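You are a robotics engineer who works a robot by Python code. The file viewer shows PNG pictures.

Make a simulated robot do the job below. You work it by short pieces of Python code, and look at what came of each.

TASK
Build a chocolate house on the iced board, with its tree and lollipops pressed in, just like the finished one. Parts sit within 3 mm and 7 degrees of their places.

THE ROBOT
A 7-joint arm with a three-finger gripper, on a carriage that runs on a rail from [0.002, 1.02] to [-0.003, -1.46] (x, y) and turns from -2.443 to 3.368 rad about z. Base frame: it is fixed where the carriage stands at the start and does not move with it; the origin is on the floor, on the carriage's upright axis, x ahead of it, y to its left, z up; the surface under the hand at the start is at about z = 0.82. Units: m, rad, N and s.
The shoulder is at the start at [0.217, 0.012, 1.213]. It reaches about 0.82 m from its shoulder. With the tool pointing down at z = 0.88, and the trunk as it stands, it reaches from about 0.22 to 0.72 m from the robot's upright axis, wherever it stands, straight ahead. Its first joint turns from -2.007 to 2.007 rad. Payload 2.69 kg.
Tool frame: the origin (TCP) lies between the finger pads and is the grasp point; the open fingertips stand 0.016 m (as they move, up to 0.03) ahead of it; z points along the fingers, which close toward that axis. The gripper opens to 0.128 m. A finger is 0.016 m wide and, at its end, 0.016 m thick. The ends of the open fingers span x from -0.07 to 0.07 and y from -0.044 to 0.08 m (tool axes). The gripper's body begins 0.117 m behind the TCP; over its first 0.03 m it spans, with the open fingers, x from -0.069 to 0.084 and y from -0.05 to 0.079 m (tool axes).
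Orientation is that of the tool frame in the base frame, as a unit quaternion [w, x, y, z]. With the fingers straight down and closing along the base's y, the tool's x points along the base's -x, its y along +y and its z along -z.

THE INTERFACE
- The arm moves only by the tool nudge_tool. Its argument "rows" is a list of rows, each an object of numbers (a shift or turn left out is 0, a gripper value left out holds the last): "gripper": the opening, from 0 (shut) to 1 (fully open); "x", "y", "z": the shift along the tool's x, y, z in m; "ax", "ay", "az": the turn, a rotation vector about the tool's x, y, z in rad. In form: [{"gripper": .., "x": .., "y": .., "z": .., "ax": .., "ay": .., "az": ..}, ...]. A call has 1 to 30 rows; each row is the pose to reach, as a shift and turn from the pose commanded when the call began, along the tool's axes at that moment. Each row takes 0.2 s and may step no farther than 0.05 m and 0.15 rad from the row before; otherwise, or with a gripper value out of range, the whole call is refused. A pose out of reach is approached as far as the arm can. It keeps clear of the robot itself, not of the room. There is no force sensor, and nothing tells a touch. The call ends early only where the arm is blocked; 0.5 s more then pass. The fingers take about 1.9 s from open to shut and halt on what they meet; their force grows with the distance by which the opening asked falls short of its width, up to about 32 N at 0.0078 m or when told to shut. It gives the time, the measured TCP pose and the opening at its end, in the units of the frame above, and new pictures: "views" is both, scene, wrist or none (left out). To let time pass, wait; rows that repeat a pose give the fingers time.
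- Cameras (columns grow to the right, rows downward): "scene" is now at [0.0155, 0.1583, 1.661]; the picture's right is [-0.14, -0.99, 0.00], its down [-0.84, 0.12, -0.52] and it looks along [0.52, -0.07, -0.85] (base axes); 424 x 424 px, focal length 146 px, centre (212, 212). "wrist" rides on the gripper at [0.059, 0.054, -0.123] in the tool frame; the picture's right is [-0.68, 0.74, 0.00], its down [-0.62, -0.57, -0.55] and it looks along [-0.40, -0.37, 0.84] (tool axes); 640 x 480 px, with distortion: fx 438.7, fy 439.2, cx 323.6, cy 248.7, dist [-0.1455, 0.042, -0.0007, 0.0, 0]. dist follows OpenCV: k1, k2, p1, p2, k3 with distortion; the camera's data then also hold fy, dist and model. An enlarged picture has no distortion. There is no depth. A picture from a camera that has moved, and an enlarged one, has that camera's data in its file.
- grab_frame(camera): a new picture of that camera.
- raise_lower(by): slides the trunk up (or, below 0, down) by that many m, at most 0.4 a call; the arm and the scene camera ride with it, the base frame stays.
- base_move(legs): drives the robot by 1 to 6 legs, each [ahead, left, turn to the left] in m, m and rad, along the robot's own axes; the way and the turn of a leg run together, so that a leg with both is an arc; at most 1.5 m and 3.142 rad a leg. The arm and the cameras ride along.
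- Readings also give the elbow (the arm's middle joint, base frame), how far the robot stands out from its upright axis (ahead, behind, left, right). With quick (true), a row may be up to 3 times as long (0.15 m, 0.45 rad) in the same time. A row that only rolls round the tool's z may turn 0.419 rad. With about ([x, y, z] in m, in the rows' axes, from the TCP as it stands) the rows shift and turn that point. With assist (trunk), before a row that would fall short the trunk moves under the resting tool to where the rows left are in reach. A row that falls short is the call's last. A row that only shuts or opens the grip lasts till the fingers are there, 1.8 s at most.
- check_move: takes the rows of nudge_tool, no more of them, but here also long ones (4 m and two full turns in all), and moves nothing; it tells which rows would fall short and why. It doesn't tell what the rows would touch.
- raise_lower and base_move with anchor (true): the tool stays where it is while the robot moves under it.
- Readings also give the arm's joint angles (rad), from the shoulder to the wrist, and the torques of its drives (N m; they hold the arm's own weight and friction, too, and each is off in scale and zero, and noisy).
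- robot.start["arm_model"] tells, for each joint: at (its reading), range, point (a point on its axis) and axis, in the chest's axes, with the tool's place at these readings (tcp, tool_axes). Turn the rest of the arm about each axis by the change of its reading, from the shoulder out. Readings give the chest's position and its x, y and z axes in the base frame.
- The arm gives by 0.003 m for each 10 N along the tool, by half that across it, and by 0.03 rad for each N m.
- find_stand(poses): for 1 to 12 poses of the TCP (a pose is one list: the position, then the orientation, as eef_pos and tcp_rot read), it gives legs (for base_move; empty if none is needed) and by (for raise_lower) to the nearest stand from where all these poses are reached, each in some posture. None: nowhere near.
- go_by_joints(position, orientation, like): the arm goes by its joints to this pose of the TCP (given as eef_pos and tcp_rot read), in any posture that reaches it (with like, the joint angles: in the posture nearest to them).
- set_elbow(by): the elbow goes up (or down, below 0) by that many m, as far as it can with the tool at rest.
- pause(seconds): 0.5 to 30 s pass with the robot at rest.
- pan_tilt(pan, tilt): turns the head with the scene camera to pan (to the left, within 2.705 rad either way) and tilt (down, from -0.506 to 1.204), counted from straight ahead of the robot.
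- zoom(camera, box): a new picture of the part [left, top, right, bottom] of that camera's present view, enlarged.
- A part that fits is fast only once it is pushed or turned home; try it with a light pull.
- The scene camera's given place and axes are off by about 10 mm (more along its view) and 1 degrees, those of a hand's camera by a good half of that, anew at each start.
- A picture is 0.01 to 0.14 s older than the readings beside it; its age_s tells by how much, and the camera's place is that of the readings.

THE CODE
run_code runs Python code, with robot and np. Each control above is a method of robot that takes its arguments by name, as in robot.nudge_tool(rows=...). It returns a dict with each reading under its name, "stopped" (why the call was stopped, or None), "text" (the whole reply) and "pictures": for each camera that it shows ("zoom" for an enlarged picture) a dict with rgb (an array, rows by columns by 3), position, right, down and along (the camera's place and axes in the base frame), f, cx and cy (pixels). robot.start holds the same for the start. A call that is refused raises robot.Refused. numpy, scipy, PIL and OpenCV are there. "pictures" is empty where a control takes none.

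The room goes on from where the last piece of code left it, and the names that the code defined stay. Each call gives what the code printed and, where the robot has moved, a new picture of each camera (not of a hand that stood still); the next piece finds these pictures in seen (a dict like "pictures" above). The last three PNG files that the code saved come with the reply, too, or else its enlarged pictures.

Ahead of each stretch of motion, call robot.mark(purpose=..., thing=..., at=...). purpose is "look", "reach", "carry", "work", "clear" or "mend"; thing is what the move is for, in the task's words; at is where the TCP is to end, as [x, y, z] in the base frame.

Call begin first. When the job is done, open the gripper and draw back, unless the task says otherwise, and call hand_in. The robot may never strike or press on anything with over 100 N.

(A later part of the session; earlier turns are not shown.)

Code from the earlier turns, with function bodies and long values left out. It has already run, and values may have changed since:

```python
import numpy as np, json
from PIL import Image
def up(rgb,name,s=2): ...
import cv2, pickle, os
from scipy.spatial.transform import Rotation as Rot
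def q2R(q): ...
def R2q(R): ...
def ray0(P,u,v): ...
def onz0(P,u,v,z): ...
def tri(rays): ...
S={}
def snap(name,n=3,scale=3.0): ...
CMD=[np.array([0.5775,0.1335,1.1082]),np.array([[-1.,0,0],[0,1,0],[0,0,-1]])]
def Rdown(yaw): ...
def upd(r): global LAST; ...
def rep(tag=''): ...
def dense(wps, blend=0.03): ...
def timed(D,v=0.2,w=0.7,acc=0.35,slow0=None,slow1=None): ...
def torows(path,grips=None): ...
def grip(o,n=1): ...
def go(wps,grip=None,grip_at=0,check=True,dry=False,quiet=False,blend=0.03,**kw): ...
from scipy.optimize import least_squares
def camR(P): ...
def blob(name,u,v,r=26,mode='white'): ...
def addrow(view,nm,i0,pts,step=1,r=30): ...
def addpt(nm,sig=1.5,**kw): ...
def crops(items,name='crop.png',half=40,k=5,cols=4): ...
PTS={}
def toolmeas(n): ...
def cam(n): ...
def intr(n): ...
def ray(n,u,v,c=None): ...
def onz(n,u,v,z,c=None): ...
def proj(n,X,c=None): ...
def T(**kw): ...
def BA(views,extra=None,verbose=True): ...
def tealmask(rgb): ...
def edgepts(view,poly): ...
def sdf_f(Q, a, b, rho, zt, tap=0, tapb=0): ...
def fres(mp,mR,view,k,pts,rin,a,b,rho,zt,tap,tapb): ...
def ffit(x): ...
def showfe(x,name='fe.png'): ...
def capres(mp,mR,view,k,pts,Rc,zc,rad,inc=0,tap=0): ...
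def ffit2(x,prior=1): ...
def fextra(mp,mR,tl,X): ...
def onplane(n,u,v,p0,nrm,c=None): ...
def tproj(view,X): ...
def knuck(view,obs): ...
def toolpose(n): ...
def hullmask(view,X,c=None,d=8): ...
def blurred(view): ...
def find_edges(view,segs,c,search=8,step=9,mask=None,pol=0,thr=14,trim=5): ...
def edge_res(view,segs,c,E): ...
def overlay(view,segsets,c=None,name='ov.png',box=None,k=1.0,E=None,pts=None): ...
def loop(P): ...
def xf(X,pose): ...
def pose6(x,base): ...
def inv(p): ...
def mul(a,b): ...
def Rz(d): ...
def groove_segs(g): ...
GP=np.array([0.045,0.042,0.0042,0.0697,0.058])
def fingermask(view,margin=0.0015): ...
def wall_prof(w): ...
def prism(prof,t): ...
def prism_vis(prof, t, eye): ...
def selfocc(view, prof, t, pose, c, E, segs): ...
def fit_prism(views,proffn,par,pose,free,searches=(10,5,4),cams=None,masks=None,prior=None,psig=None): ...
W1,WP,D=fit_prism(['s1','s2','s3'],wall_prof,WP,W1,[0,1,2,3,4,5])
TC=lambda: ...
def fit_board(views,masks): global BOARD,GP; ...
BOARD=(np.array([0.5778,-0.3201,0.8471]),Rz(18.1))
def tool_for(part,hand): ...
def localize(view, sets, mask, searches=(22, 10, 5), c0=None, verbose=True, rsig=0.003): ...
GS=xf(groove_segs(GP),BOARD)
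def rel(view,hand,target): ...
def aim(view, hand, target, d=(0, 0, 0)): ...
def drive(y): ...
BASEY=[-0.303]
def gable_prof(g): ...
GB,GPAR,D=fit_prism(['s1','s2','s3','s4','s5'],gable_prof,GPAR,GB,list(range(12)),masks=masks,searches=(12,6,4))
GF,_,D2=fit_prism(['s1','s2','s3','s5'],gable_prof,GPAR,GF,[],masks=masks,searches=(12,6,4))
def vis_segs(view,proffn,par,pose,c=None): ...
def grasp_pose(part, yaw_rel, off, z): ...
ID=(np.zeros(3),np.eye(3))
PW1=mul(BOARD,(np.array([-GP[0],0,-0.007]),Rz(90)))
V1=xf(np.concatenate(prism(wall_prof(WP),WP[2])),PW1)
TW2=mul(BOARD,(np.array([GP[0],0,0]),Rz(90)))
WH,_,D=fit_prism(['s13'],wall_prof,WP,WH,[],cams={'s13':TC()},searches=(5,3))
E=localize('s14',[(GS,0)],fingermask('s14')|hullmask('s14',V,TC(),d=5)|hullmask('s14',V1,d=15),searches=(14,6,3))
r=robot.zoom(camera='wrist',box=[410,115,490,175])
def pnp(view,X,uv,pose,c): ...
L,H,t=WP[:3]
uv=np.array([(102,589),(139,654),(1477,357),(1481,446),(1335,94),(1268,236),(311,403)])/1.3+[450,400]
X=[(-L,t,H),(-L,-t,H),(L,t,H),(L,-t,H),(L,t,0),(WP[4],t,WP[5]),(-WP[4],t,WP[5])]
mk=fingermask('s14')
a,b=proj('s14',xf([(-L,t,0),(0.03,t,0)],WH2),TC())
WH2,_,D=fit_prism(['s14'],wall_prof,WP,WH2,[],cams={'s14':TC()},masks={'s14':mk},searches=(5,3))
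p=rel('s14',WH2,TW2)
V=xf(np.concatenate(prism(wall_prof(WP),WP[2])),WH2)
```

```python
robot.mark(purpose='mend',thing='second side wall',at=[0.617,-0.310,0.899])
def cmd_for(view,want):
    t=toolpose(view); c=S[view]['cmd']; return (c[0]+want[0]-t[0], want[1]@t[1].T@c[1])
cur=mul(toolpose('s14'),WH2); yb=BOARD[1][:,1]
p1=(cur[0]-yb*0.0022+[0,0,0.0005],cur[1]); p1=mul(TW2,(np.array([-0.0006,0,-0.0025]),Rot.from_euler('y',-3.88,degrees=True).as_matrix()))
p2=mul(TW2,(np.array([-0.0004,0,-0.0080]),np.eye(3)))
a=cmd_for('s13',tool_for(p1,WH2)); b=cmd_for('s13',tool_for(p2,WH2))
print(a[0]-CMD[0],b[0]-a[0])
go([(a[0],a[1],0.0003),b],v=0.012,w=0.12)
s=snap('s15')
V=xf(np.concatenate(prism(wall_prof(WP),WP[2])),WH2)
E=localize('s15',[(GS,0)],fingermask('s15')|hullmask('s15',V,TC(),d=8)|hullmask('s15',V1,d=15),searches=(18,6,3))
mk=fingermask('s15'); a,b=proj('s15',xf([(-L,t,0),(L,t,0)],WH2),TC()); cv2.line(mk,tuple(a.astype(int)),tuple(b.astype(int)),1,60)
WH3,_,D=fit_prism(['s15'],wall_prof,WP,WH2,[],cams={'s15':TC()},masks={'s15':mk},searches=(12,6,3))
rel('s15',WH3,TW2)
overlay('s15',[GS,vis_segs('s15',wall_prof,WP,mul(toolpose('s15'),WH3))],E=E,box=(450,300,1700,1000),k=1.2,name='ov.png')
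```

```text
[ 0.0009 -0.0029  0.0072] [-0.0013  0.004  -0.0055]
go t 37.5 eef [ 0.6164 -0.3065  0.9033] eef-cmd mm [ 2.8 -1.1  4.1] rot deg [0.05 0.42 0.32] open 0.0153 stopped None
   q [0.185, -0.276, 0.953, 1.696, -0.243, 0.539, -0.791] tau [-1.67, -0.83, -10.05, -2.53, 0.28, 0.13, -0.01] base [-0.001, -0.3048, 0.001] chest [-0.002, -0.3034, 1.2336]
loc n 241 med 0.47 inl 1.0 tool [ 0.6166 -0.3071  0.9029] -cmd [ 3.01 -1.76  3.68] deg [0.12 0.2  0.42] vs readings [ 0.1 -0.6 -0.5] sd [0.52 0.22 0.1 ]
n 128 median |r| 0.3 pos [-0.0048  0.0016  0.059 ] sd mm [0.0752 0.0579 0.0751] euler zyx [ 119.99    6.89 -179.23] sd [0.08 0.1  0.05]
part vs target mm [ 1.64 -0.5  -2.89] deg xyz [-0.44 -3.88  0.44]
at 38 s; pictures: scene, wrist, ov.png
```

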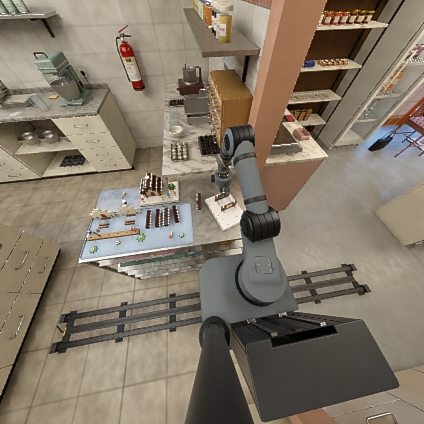

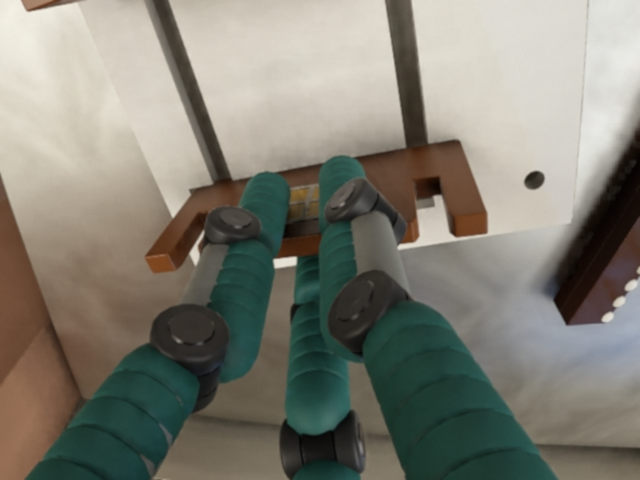

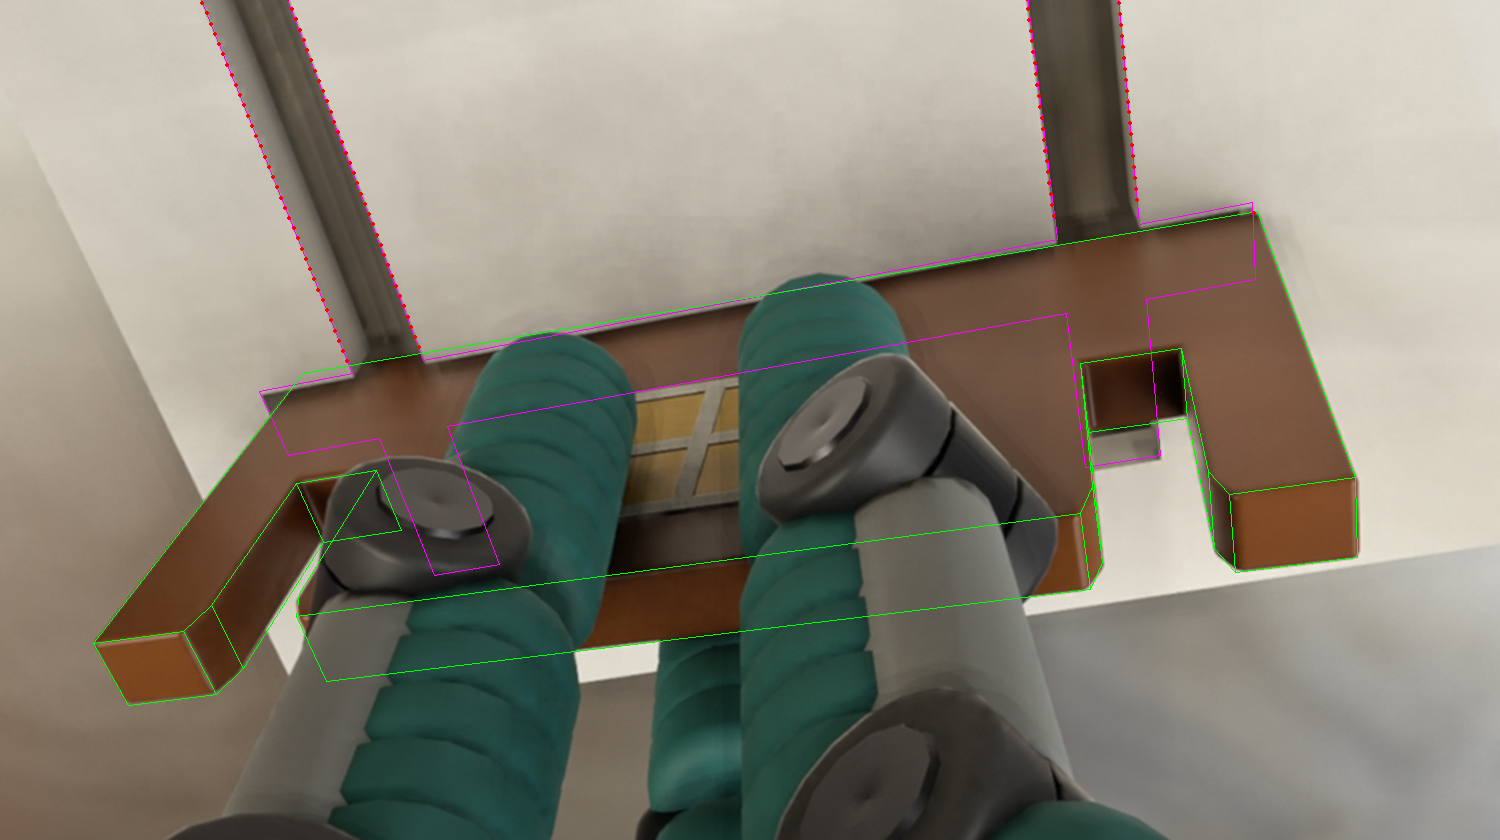

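```python
c=CMD[0].copy()
go([(c+[0,0,0.0062]-yb*0.001,CMD[1],0.0005),(c+[0,0,0.0062]-yb*0.0042,CMD[1])],v=0.012)
s=snap('s16')
V=xf(np.concatenate(prism(wall_prof(WP),WP[2])),WH3)
def bigmask(view,V,d=3): return fingermask(view)|hullmask(view,V,TC(),d=d)
def holes_segs(centres,r,n=12):
    a=np.linspace(0,2*np.pi,n,endpoint=False); return np.concatenate([loop(c+np.c_[r*np.cos(a),r*np.sin(a),0*a]) for c in centres])
E=localize('s16',[(GS,0)],bigmask('s16',V,2)|hullmask('s16',V1,d=15),searches=(18,6,3))
mk=fingermask('s16'); a,b=proj('s16',xf([(-L,t,0),(0.0,t,0)],WH3),TC()); cv2.line(mk,tuple(a.astype(int)),tuple(b.astype(int)),1,60)
WH4,_,D=fit_prism(['s16'],wall_prof,WP,WH3,[],cams={'s16':TC()},masks={'s16':mk},searches=(12,6,3))
p=rel('s16',WH4,TW2)
for sx in(1,-1): print(sx,np.round(xf([sx*0.058,0,-0.0003],p)*1e3,2))
overlay('s16',[GS,vis_segs('s16',wall_prof,WP,mul(toolpose('s16'),WH4))],E=E,box=(450,300,1700,1000),k=1.2,name='ov.png')
```

```text
go t 38.8 eef [ 0.6183 -0.3088  0.904 ] eef-cmd mm [ 3.4  0.6 -1.4] rot deg [-0.04  0.63  0.42] open 0.0153 stopped None
   q [0.187, -0.274, 0.949, 1.693, -0.246, 0.553, -0.801] tau [1.32, 0.62, -13.79, -3.86, -0.27, -0.07, 0.0] base [-0.001, -0.3047, 0.003] chest [-0.0008, -0.3034, 1.2335]
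loc n 264 med 0.45 inl 1.0 tool [ 0.6168 -0.3092  0.9046] -cmd [ 1.96  0.21 -0.77] deg [0.   0.49 0.54] vs readings [-1.  -0.5  0. ] sd [0.11 0.11 0.08]
n 152 median |r| 0.45 pos [-0.0045  0.0019  0.0588] sd mm [0.0424 0.085  0.1067] euler zyx [ 119.68    7.33 -179.01] sd [0.11 0.08 0.06]
part vs target mm [-0.2   0.65 -1.05] deg xyz [ 0.11 -4.29  0.88]
1 [57.65  1.53  2.99]
-1 [-58.01  -0.23  -5.69]
at 39 s; pictures: scene, wrist, ov.png
```

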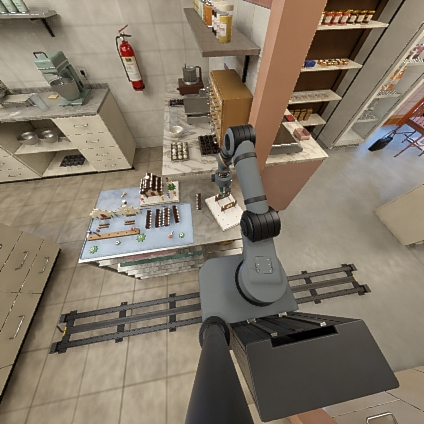

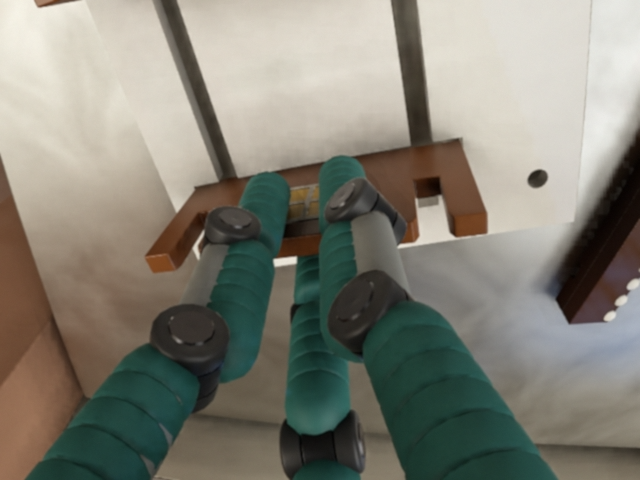

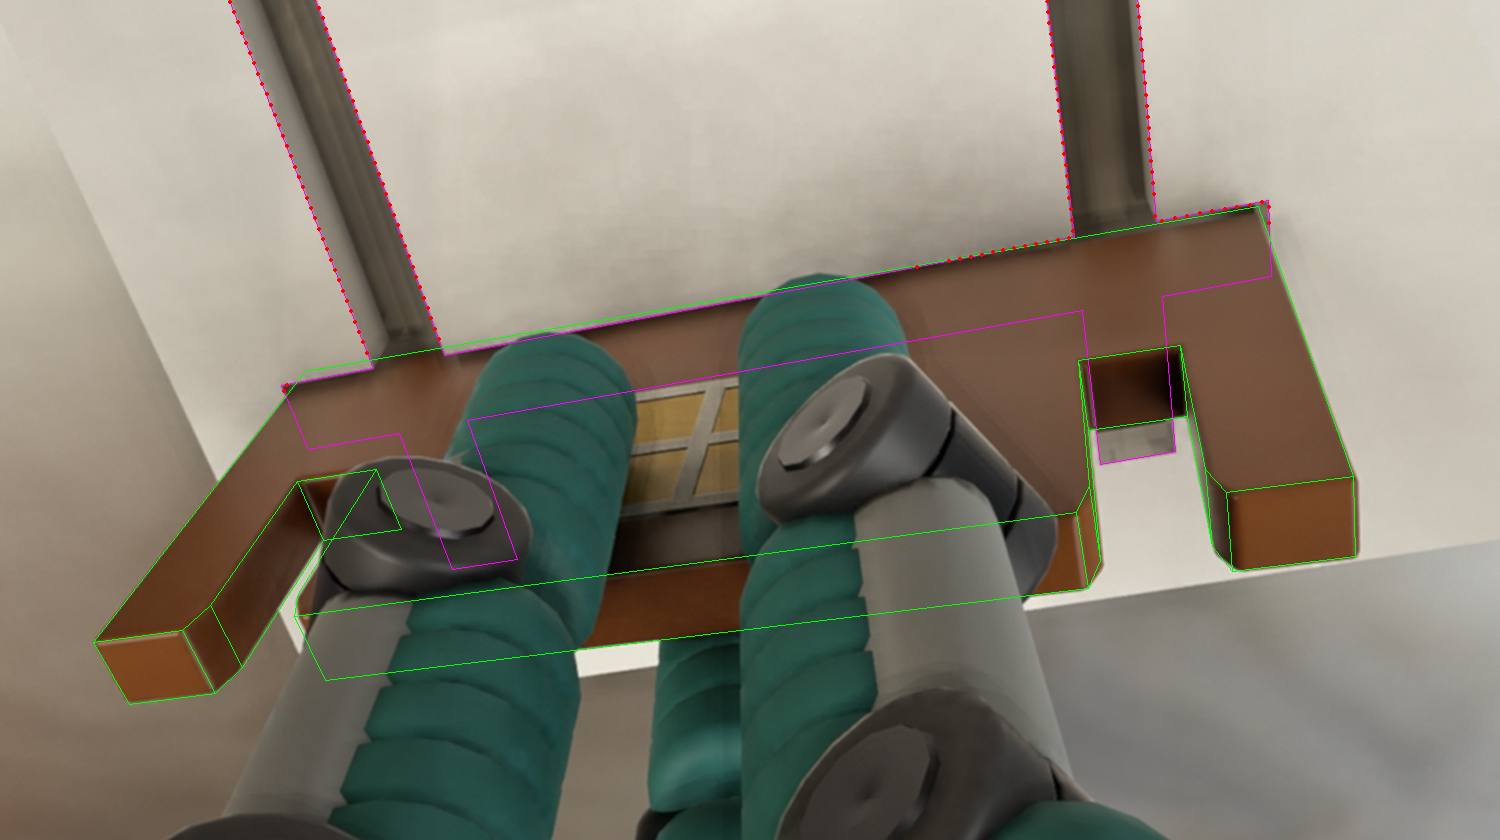

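```python
cur=mul(toolpose('s16'),WH3); piv=xf([-0.058,0,0],cur); ax=TW2[1][:,1]
wps=[]
for f in (0.5,1.0):
    Rr=Rot.from_rotvec(ax*np.radians(3.9*f)).as_matrix()
    wps.append((piv+Rr@(CMD[0]-piv)+[0,0,-0.0035*f*f]+yb*0.0008*f,Rr@CMD[1]))
go(wps,v=0.015,w=0.1)
s=snap('s17')
E=localize('s17',[(GS,0)],bigmask('s17',V,2)|hullmask('s17',V1,d=15),searches=(18,6,3))
mk=fingermask('s17'); a,b=proj('s17',xf([(-L,t,0),(L,t,0)],WH3),TC()); cv2.line(mk,tuple(a.astype(int)),tuple(b.astype(int)),1,70)
WH4,_,D=fit_prism(['s17'],wall_prof,WP,WH3,[],cams={'s17':TC()},masks={'s17':mk},searches=(12,6,3))
p=rel('s17',WH4,TW2)
for sx in(1,-1): print(sx,np.round(xf([sx*0.058,0,-0.0003],p)*1e3,2))
overlay('s17',[GS,vis_segs('s17',wall_prof,WP,mul(toolpose('s17'),WH4))],E=E,box=(450,300,1700,1000),k=1.2,name='ov.png')
```

```text
go t 39.9 eef [ 0.6153 -0.3032  0.8992] eef-cmd mm [2.  1.4 1.4] rot deg [-0.14  0.53  0.3 ] open 0.0153 stopped None
   q [0.141, -0.274, 0.956, 1.728, -0.412, 0.506, -0.578] tau [0.66, 0.72, -12.63, -3.3, -0.09, -0.09, -0.04] base [-0.001, -0.3048, 0.001] chest [-0.0011, -0.3034, 1.2336]
loc n 242 med 0.29 inl 0.99 tool [ 0.6182 -0.3044  0.8992] -cmd [4.82 0.19 1.35] deg [0.28 0.37 0.35] vs readings [ 3.4 -0.2  0.6] sd [2.14 0.64 0.19]
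n 122 median |r| 0.23 pos [-0.0047  0.0017  0.059 ] sd mm [0.0597 0.0739 0.0833] euler zyx [ 119.79    7.12 -179.28] sd [0.1  0.09 0.05]
part vs target mm [-0.03 -2.57 -6.55] deg xyz [-0.38 -0.41  0.6 ]
1 [57.97 -1.96 -6.44]
-1 [-58.02  -3.19  -7.27]
at 40 s; pictures: scene, wrist, ov.png
```

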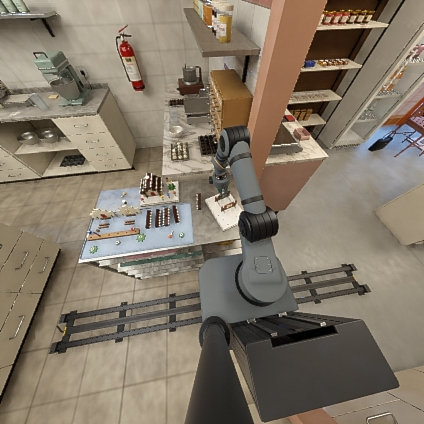

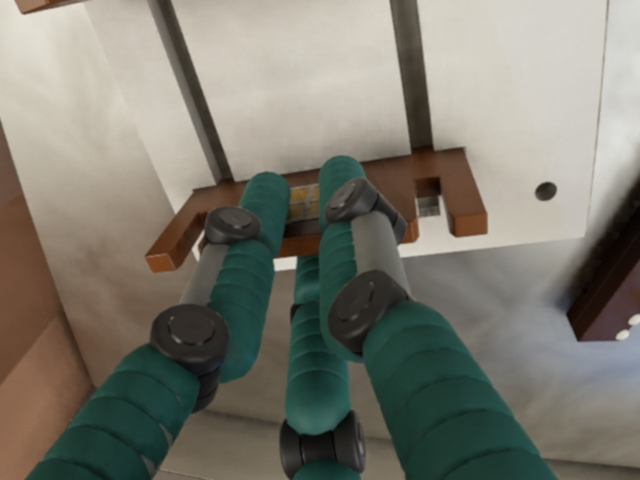

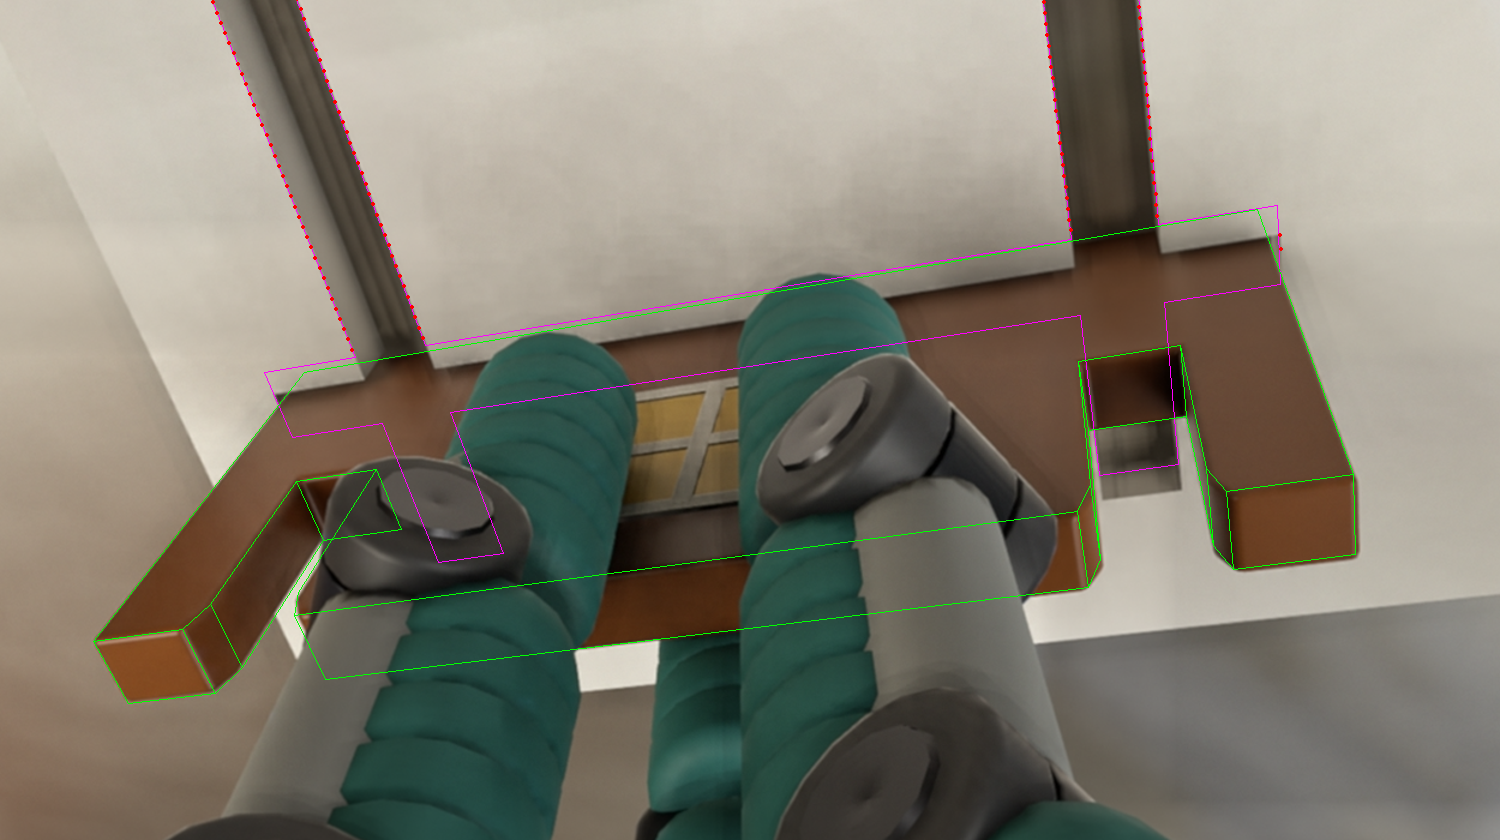

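```python
robot.mark(purpose='clear',thing='second side wall',at=[0.615,-0.305,0.96])
grip(0.04)
robot.mark(purpose='reach',thing='front gable',at=[0.596,0.480,0.93])
OFF=np.array([0.002,0,0])
p=CMD[0].copy()
go([(p+[0,0,0.07],Rot.from_rotvec(-TW2[1][:,1]*np.radians(2)).as_matrix()@CMD[1]),((0.594,BASEY[0]+0.09,1.01),Rdown(29.3))],v=0.2,slow0=(0.03,0.1),blend=0.025)
drive(0.39)
s=snap('s18'); Image.fromarray(s['rgb']).save('s18.png')
def b2(X): return xf(X,inv(BOARD))
def fit_hole(view,c0,r0=0.0045,z=None,mask=None):
    c=np.array(c0,float); r=r0
    for sr in (10,5):
        sg=holes_segs([c],r,16); E=find_edges(view,sg,cam(view),search=sr,step=4,trim=1,thr=15,pol=0,mask=mask)
        P=np.array([onz(view,u,v,c[2]) for _,u,v in E])
        s=least_squares(lambda x:(np.hypot(P[:,0]-x[0],P[:,1]-x[1])-x[2])/1e-4,[c[0],c[1],r],loss='cauchy',x_scale=1e-3); c[:2]=s.x[:2]; r=s.x[2]
    return c,r,len(E),np.median(np.abs(s.fun))*0.1
zb=BOARD[0][2]
for nm,v,uv in [('yel','s6',(837,180)),('tree','s6',(176,97)),('yel','s7',(1674,271)),('red','s7',(1662,989)),('red','s13',(1698,562)),('yel','s12',(967,53))]:
    c,r,n,e=fit_hole(v,onz(v,*uv,zb)); print(nm,v,b2(c)*1e3,r*1e3,n,e)
# the other two holes from the scene picture, by the homography of the board's plane
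src=np.array([(304,222),(471,395),(707,410),(493,93),(252,204),(360,188),(552,367),(669,306)])/2
print(b2(PTS['bFL']),b2(PTS['bBL']))
```

```text
grip t 40.7 eef [ 0.6143 -0.3034  0.8968] eef-cmd mm [ 1.   1.2 -1. ] rot deg [-0.04  0.57  0.3 ] open 0.0391 stopped None
   q [0.141, -0.274, 0.96, 1.726, -0.414, 0.504, -0.576] tau [0.47, 0.05, -13.34, -3.4, -0.13, -0.08, 0.01] base [-0.001, -0.3048, 0.001] chest [-0.0009, -0.3035, 1.2335]
go t 42.9 eef [ 0.5976 -0.2099  1.009 ] eef-cmd mm [ 3.6  1.6 -1. ] rot deg [-0.23  0.41  0.36] open 0.0391 stopped None
   q [0.033, -0.281, 0.684, 1.696, -0.239, 0.897, -0.499] tau [0.13, 0.27, -12.74, -4.84, -0.04, 0.09, 0.0] base [-0.001, -0.3048, 0.001] chest [-0.0009, -0.3036, 1.2335]
drive t 47.0 eef [0.5966 0.4811 1.0089] eef-cmd mm [ 3.6  1.6 -1.1] rot deg [-0.23  0.41  0.5 ] open 0.0391 stopped None
   q [0.033, -0.281, 0.684, 1.696, -0.239, 0.897, -0.499] tau [0.39, 0.4, -12.92, -4.32, -0.04, -0.06, 0.0] base [0.0007, 0.3893, 0.002] chest [0.0006, 0.3869, 1.2327]
yel s6 [-65.0207  90.4502   0.    ] 4.457891193973046 32 0.011334914238536435
tree s6 [-128.4852  -12.2073    0.    ] 4.475144204303248 32 0.018271084485815305
yel s7 [-65.0529  90.3976   0.    ] 4.487479122314239 38 0.013834597870057176
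red s7 [65.0768 90.2071  0.    ] 4.428800972795959 32 0.011573259965211649
red s13 [65.1771 90.3218  0.    ] 4.480640917287486 32 0.011108152873398528
yel s12 [-65.0565  90.4381   0.    ] 4.470313362008421 32 0.024138223486104993
[0.0903 0.1089 0.0003] [ 0.0904 -0.0713  0.0003]
at 47 s; pictures: scene, wrist
```

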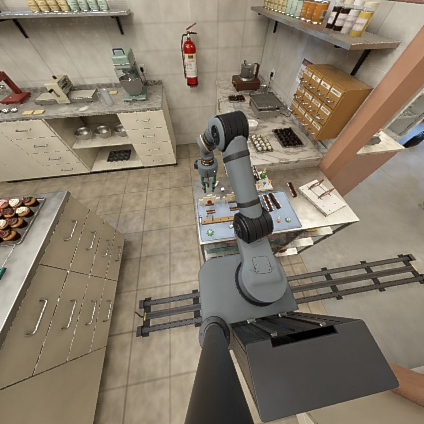

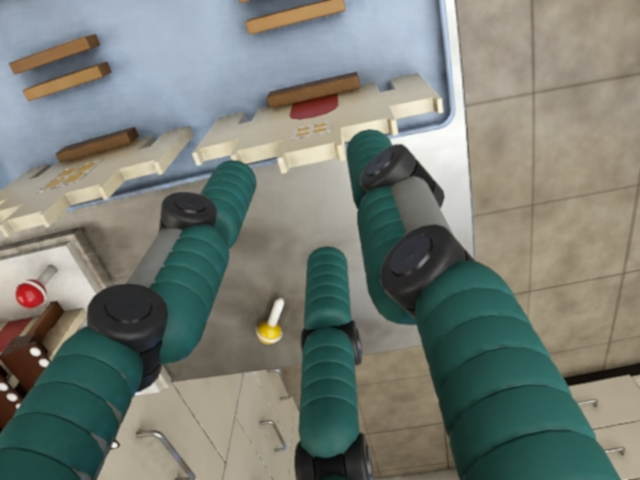

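```python
HOLE={'yellow':np.array([-0.06504,0.09043,0]),'red':np.array([0.0651,0.0903,0]),'tree':np.array([-0.1285,-0.0122,0])}
mk=fingermask('s18')
sets=[(vis_segs('s18',gable_prof,GPAR,GF),0),(vis_segs('s18',gable_prof,GPAR,GB),0)]
E=localize('s18',sets,mk,searches=(16,8,4))
GFb,_,_=fit_prism(['s18'],gable_prof,GPAR,GF,[],searches=(6,3),psig=np.r_[0.003,0.003,0.0003,0.01,0.01,0.03])
top=xf([0,0,0.09],GFb); g=grasp_pose((top,GFb[1]),-60,0.0039,GFb[0][2]+GPAR[6]-0.002)
a=aim('s18',ID,g)
go([(a[0]+[0,0,0.04],a[1]),a],v=0.12,slow1=(0.02,0.06))
s=snap('s19')
sets=[(vis_segs('s19',gable_prof,GPAR,GFb),0),(vis_segs('s19',gable_prof,GPAR,GB),0)]
E=localize('s19',sets,fingermask('s19'),searches=(18,8,4)); rel('s19',ID,g)
overlay('s19',[s for s,_ in sets],E=E,box=(0,100,1900,1300),name='ov.png',k=0.8)
```

```text
loc n 462 med 0.71 inl 0.82 tool [0.5967 0.4803 1.0105] -cmd [3.71 0.78 0.54] deg [0.32 0.12 0.6 ] vs readings [-0.6 -0.2  1.1] sd [0.1  0.12 0.14]
n 231 median |r| 0.51 pos [0.6    0.4797 0.8266] sd mm [0.0628 0.0829 0.1859] euler zyx [89.59 -0.22 -0.3 ] sd [0.07 0.05 0.03]
go t 48.6 eef [0.5951 0.4802 0.9285] eef-cmd mm [ 3.2  1.6 -1.3] rot deg [-0.21  0.34  0.33] open 0.0391 stopped None
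   q [0.033, -0.283, 0.874, 1.731, -0.173, 0.628, -0.407] tau [0.68, -0.12, -13.53, -3.49, 0.09, -0.1, -0.01] base [0.0007, 0.3895, 0.002] chest [0.0011, 0.3867, 1.2327]
loc n 305 med 0.65 inl 0.79 tool [0.5957 0.4798 0.9291] -cmd [ 3.79  1.18 -0.75] deg [0.71 0.14 0.5 ] vs readings [ 0.6 -0.3  0.7] sd [0.05 0.05 0.08]
part vs target mm [-0.26  0.31  1.29] deg xyz [-0.36 -0.18  0.1 ]
at 49 s; pictures: scene, wrist, ov.png
```

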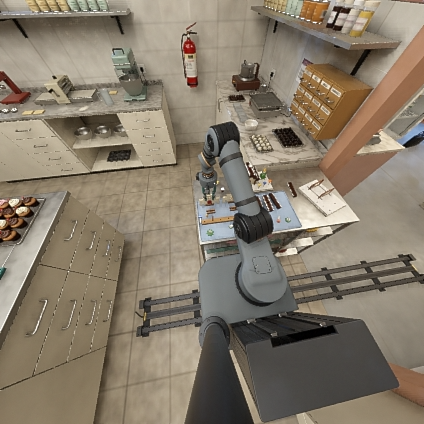

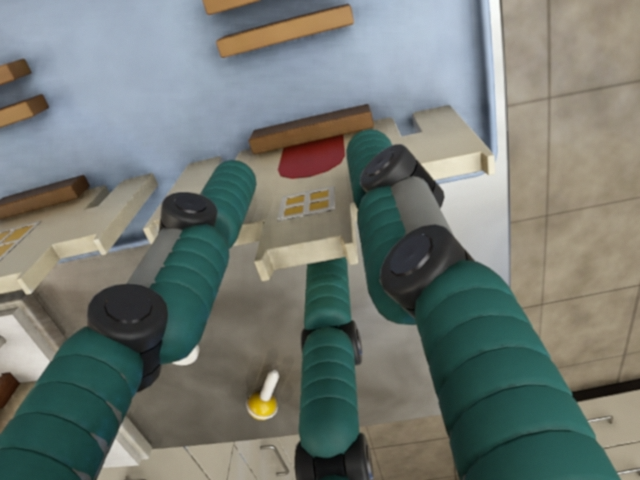

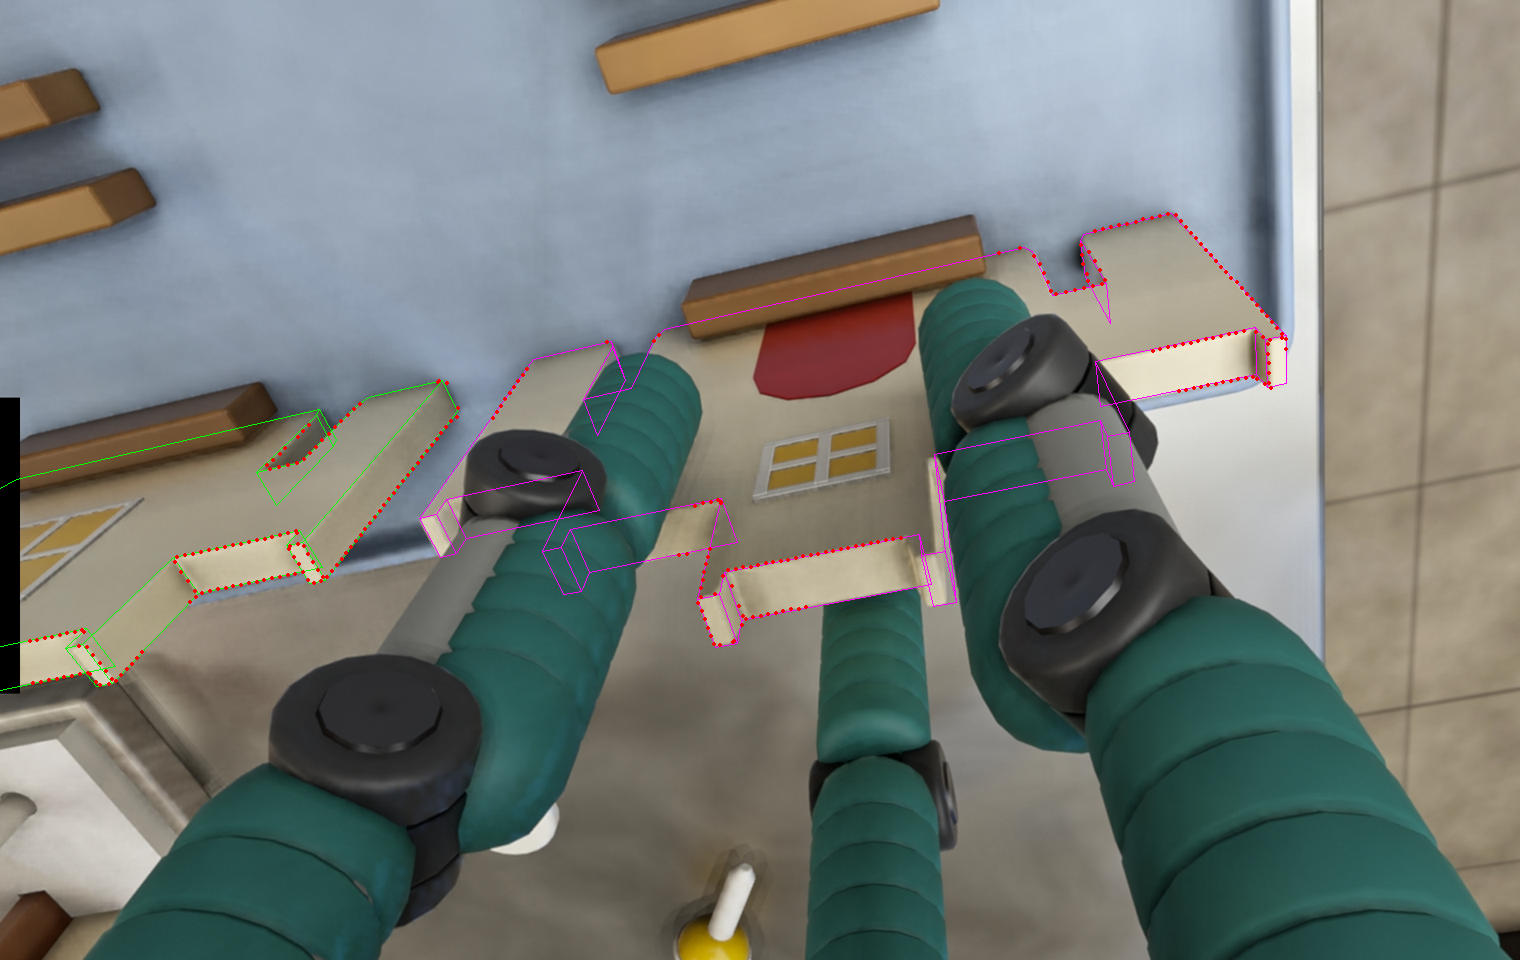

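```python
GH=mul(inv(toolpose('s19')),GFb)
grip(0.009)
robot.mark(purpose='carry',thing='front gable',at=[0.564,-0.277,0.943])
go([(CMD[0]+[0,0,0.06],CMD[1]),(np.array([0.561,BASEY[0]+0.04,1.06]),Rdown(-42.8))],v=0.2,w=0.9,slow0=(0.015,0.05))
drive(-0.312)
s=snap('s20')
GH,_,D=fit_prism(['s20'],gable_prof,GPAR,GH,[],cams={'s20':TC()},searches=(14,8,4))
VG=xf(np.concatenate(prism(gable_prof(GPAR),GPAR[2])),GH)
PW2=mul(BOARD,(np.array([GP[0],0,-0.007]),Rz(90))); V2=xf(np.concatenate(prism(wall_prof(WP),WP[2])),PW2)
def outline_segs(): return loop([(0.0903,0.1089,0),(0.0903,-0.0713,0),(-0.1695,-0.0713,0),(-0.1695,0.1089,0)])
HS=lambda:xf(holes_segs(list(HOLE.values()),0.00447,12),BOARD)
mk=bigmask('s20',VG)|hullmask('s20',V1,d=15)|hullmask('s20',V2,d=15)
E=localize('s20',[(GS,0),(HS(),0)],mk)
Image.fromarray(s['rgb']).save('s20.png')
overlay('s20',[GS,HS(),xf(outline_segs(),BOARD),vis_segs('s20',gable_prof,GPAR,mul(toolpose('s20'),GH))],E=E,name='ov.png',box=(0,0,2160,1100))
```

```text
grip t 49.9 eef [0.5954 0.4803 0.9285] eef-cmd mm [ 3.5  1.7 -1.3] rot deg [-0.07  0.25  0.19] open 0.0151 stopped None
   q [0.033, -0.284, 0.873, 1.733, -0.173, 0.625, -0.405] tau [0.41, 0.09, -13.54, -3.32, -0.01, 0.1, -0.04] base [0.0007, 0.3895, 0.002] chest [0.0011, 0.3867, 1.2327]
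Traceback (most recent call last):
  File "code39", line 5, in <module>
    go([(CMD[0]+[0,0,0.06],CMD[1]),(np.array([0.561,BASEY[0]+0.04,1.06]),Rdown(-42.8))],v=0.2,w=0.9,slow0=(0.015,0.05))
    ~~^^^^^^^^^^^^^^^^^^^^^^^^^^^^^^^^^^^^^^^^^^^^^^^^^^^^^^^^^^^^^^^^^^^^^^^^^^^^^^^^^^^^^^^^^^^^^^^^^^^^^^^^^^^^^^^^^
  File "code8", line 14, in go
    r=robot.nudge_tool(rows=torows(ch,g[i:i+30]))
Refused: row 5 steps farther than a row can; nothing moved
at 50 s; pictures: scene, wrist
```

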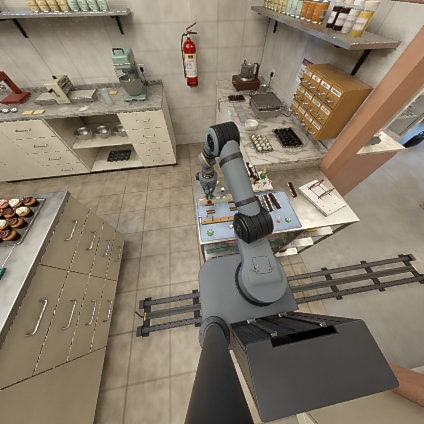

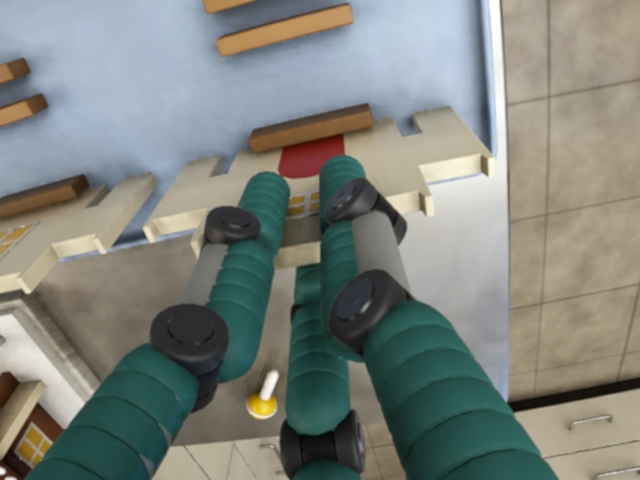

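```python
go([(CMD[0]+[0,0,0.06],CMD[1]),(np.array([0.561,BASEY[0]+0.04,1.06]),Rdown(-42.8))],v=0.2,slow0=(0.015,0.05))
drive(-0.312)
s=snap('s20')
GH,_,D=fit_prism(['s20'],gable_prof,GPAR,GH,[],cams={'s20':TC()},searches=(14,8,4))
VG=xf(np.concatenate(prism(gable_prof(GPAR),GPAR[2])),GH)
PW2=mul(BOARD,(np.array([GP[0],0,-0.007]),Rz(90))); V2=xf(np.concatenate(prism(wall_prof(WP),WP[2])),PW2)
def outline_segs(): return loop([(0.0903,0.1089,0),(0.0903,-0.0713,0),(-0.1695,-0.0713,0),(-0.1695,0.1089,0)])
HS=lambda:xf(holes_segs(list(HOLE.values()),0.00447,12),BOARD)
mk=bigmask('s20',VG)|hullmask('s20',V1,d=15)|hullmask('s20',V2,d=15)
E=localize('s20',[(GS,0),(HS(),0)],mk)
overlay('s20',[GS,HS(),xf(outline_segs(),BOARD),vis_segs('s20',gable_prof,GPAR,mul(toolpose('s20'),GH))],E=E,name='ov.png',box=(0,0,2160,1100))
```

```text
go t 53.1 eef [0.566  0.4308 1.0594] eef-cmd mm [ 5.   1.3 -0.6] rot deg [-0.56  0.46  0.35] open 0.0151 stopped None
   q [-0.044, -0.063, 0.463, 1.866, -0.267, 0.958, 0.606] tau [0.13, 0.14, -11.5, -4.7, -0.1, -0.08, 0.02] base [0.0007, 0.3895, 0.002] chest [0.0005, 0.3876, 1.2328]
drive t 57.4 eef [ 0.5655 -0.2622  1.0587] eef-cmd mm [ 5.   1.3 -1.3] rot deg [-0.34  0.38  0.86] open 0.0151 stopped None
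   q [-0.04, -0.063, 0.463, 1.868, -0.258, 0.955, 0.597] tau [0.64, 0.19, -11.1, -5.22, -0.06, 0.11, -0.02] base [-0.0007, -0.3122, 0.013] chest [-0.0003, -0.3115, 1.2321]
n 276 median |r| 0.32 pos [-0.0031 -0.0023  0.1023] sd mm [0.0273 0.0428 0.0801] euler zyx [ 120.29    0.23 -179.8 ] sd [0.04 0.04 0.02]
loc n 85 med 0.06 inl 1.0 tool [ 0.5655 -0.2638  1.0594] -cmd [ 4.96 -0.31 -0.61] deg [-0.34  0.36  0.93] vs readings [ 0.2 -1.3  0.1] sd [0.33 0.38 0.38]
at 57 s; pictures: scene, wrist
```

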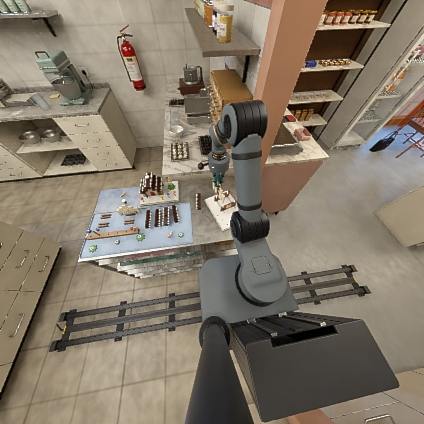

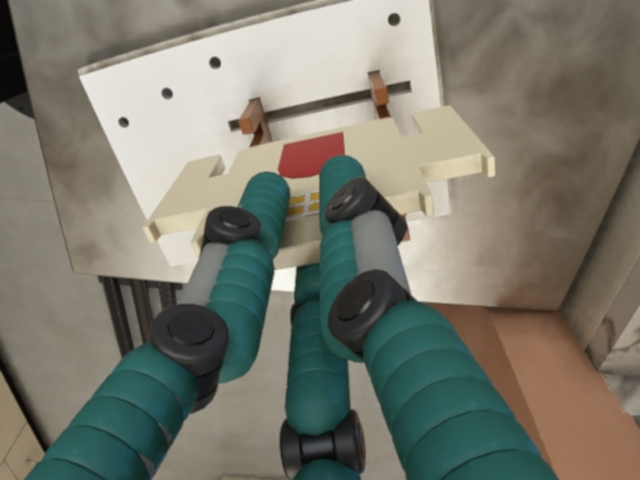

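View /workdir/runs/start0/ov.png

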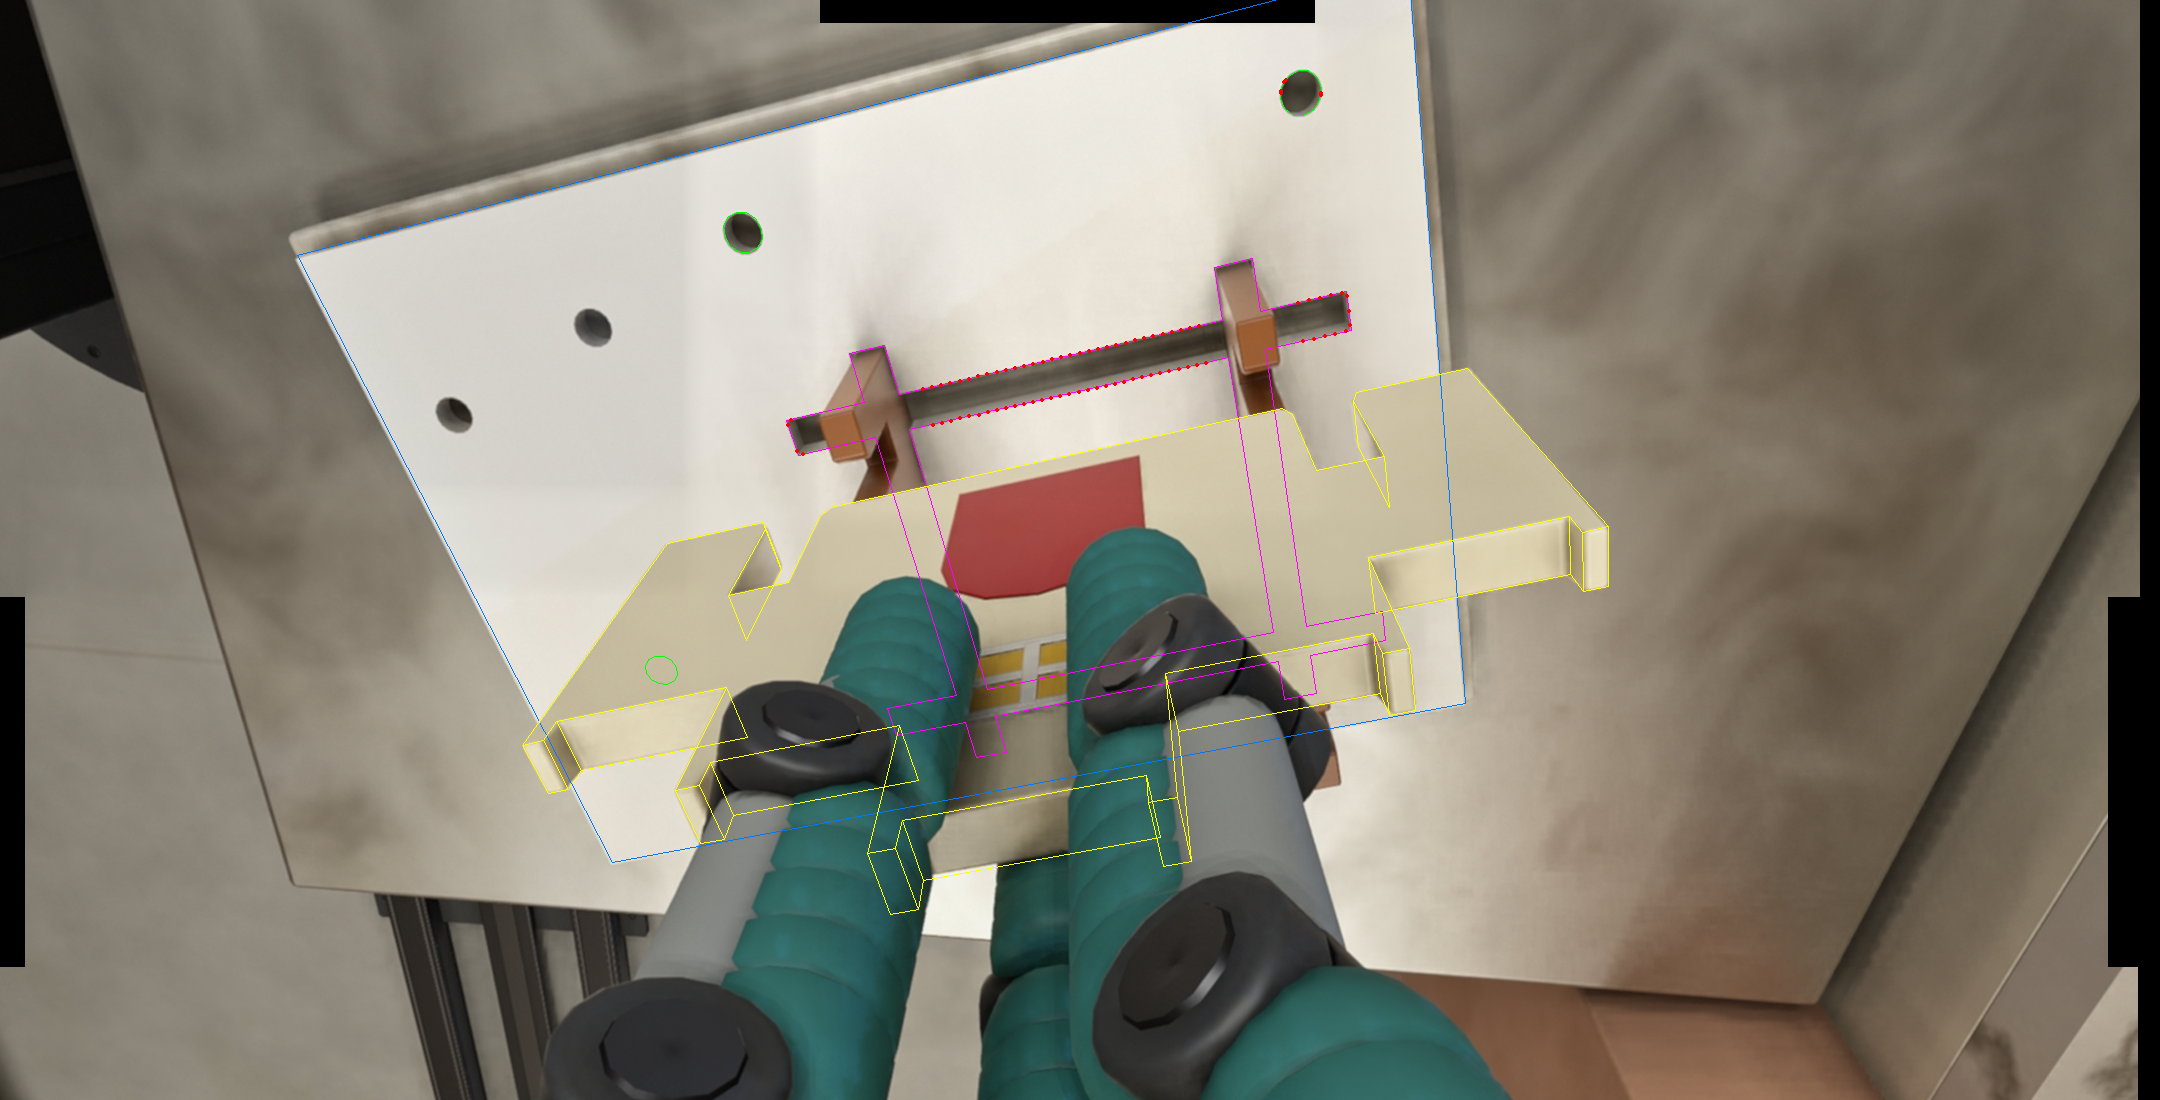

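```python
_fe=find_edges
def find_edges(view,segs,c,search=8,step=9,mask=None,pol=0,thr=14,trim=5):
    if isinstance(pol,str):   # hole rims: short chords
        return _fe(view,segs,c,min(search,10),6,mask,0,thr,1.5)
    return _fe(view,segs,c,search,step,mask,pol,thr,trim)
E=localize('s20',[(GS,0),(HS(),'h')],mk,searches=(8,4,3))
for nm,uv in [('blue',(593,327)),('orange',(454,414))]:
    c,r,n,e=fit_hole('s20',onz('s20',*uv,zb)); HOLE[nm]=b2(c); print(nm,b2(c)*1e3,r*1e3,n,e)
OUT=[0.0903,0.1089,-0.1705,-0.0713]
def outline_segs(o=None):
    a,b,c,d=o if o is not None else OUT; return loop([(a,b,0),(a,d,0),(c,d,0),(c,b,0)])
for v in ['s20','s7','s13','s12','s6']:
    m={'s20':mk}.get(v)
    if m is None: m=fingermask(v)|hullmask(v,V,TC(),d=30)|(hullmask(v,V1,d=15) if v=='s12' else 0)
    sg=xf(outline_segs(),BOARD); E=find_edges(v,sg,cam(v),search=6,mask=m,thr=10)
    P=np.array([b2(onz(v,u,w,zb)) for _,u,w in E])
    print(v,[ (np.round(np.median(P[E[:,0]==i,i%2])*1e3,2),np.round(P[E[:,0]==i,i%2].std()*1e3,2),(E[:,0]==i).sum()) for i in range(4) if (E[:,0]==i).sum()>3])
mk2=bigmask('s20',VG)
for nm,P in(('near',PW1),('far',PW2)):
    q,_,D=fit_prism(['s20'],wall_prof,WP,P,[],masks={'s20':mk2},searches=(6,3),psig=np.r_[0.0004,0.0004,0.0002,0.01,0.01,0.004])
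    print(nm,'front top corner in board frame',b2(xf([WP[0],0,WP[1]],q))*1e3)
print(b2(onz('s20',839,414,zb+0.0503))*1e3,b2(onz('s20',1255,316,zb+0.0503))*1e3)
overlay('s20',[vis_segs('s20',wall_prof,WP,PW1),vis_segs('s20',wall_prof,WP,PW2)],name='ov.png',box=(750,230,1400,530),k=2.4)
```

```text
loc n 127 med 0.12 inl 1.0 tool [ 0.5654 -0.2623  1.0594] -cmd [ 4.9   1.16 -0.61] deg [-0.72  0.34  0.88] vs readings [0.2 0.2 0.1] sd [0.37 0.65 0.18]
blue [-108.2417   78.367     0.    ] 4.4092808962712775 32 0.009691014689755096
orange [-151.4726   66.3441    0.    ] 4.390617147887522 32 0.018387621952006307
s20 [(np.float64(90.17), np.float64(0.04), np.int64(41)), (np.float64(-72.22), np.float64(0.04), np.int64(4)), (np.float64(-170.7), np.float64(0.15), np.int64(60)), (np.float64(108.6), np.float64(0.07), np.int64(98))]
s7 [(np.float64(90.13), np.float64(0.03), np.int64(17)), (np.float64(108.9), np.float64(0.28), np.int64(116))]
s13 [(np.float64(90.22), np.float64(0.02), np.int64(9)), (np.float64(108.79), np.float64(0.13), np.int64(75))]
s12 [(np.float64(-72.29), np.float64(0.02), np.int64(75)), (np.float64(108.61), np.float64(0.02), np.int64(53))]
s6 [(np.float64(-72.35), np.float64(0.06), np.int64(52)), (np.float64(108.6), np.float64(0.02), np.int64(58))]
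n 48 median |r| 0.63 pos [ 0.5345 -0.3352  0.8398] sd mm [0.2155 0.2682 0.2048] euler zyx [108.11   0.48   1.51] sd [0.26 0.18 0.28]
near front top corner in board frame [-44.4323  57.7949  49.8307]
n 53 median |r| 0.61 pos [ 0.6206 -0.3071  0.8398] sd mm [0.2144 0.2783 0.2002] euler zyx [107.94   0.03   0.26] sd [0.25 0.19 0.2 ]
far front top corner in board frame [45.0502 57.4707 50.2915]
[-43.5894  58.1412  50.3   ] [45.3054 58.571  50.3   ]
at 57 s; pictures: ov.png
```

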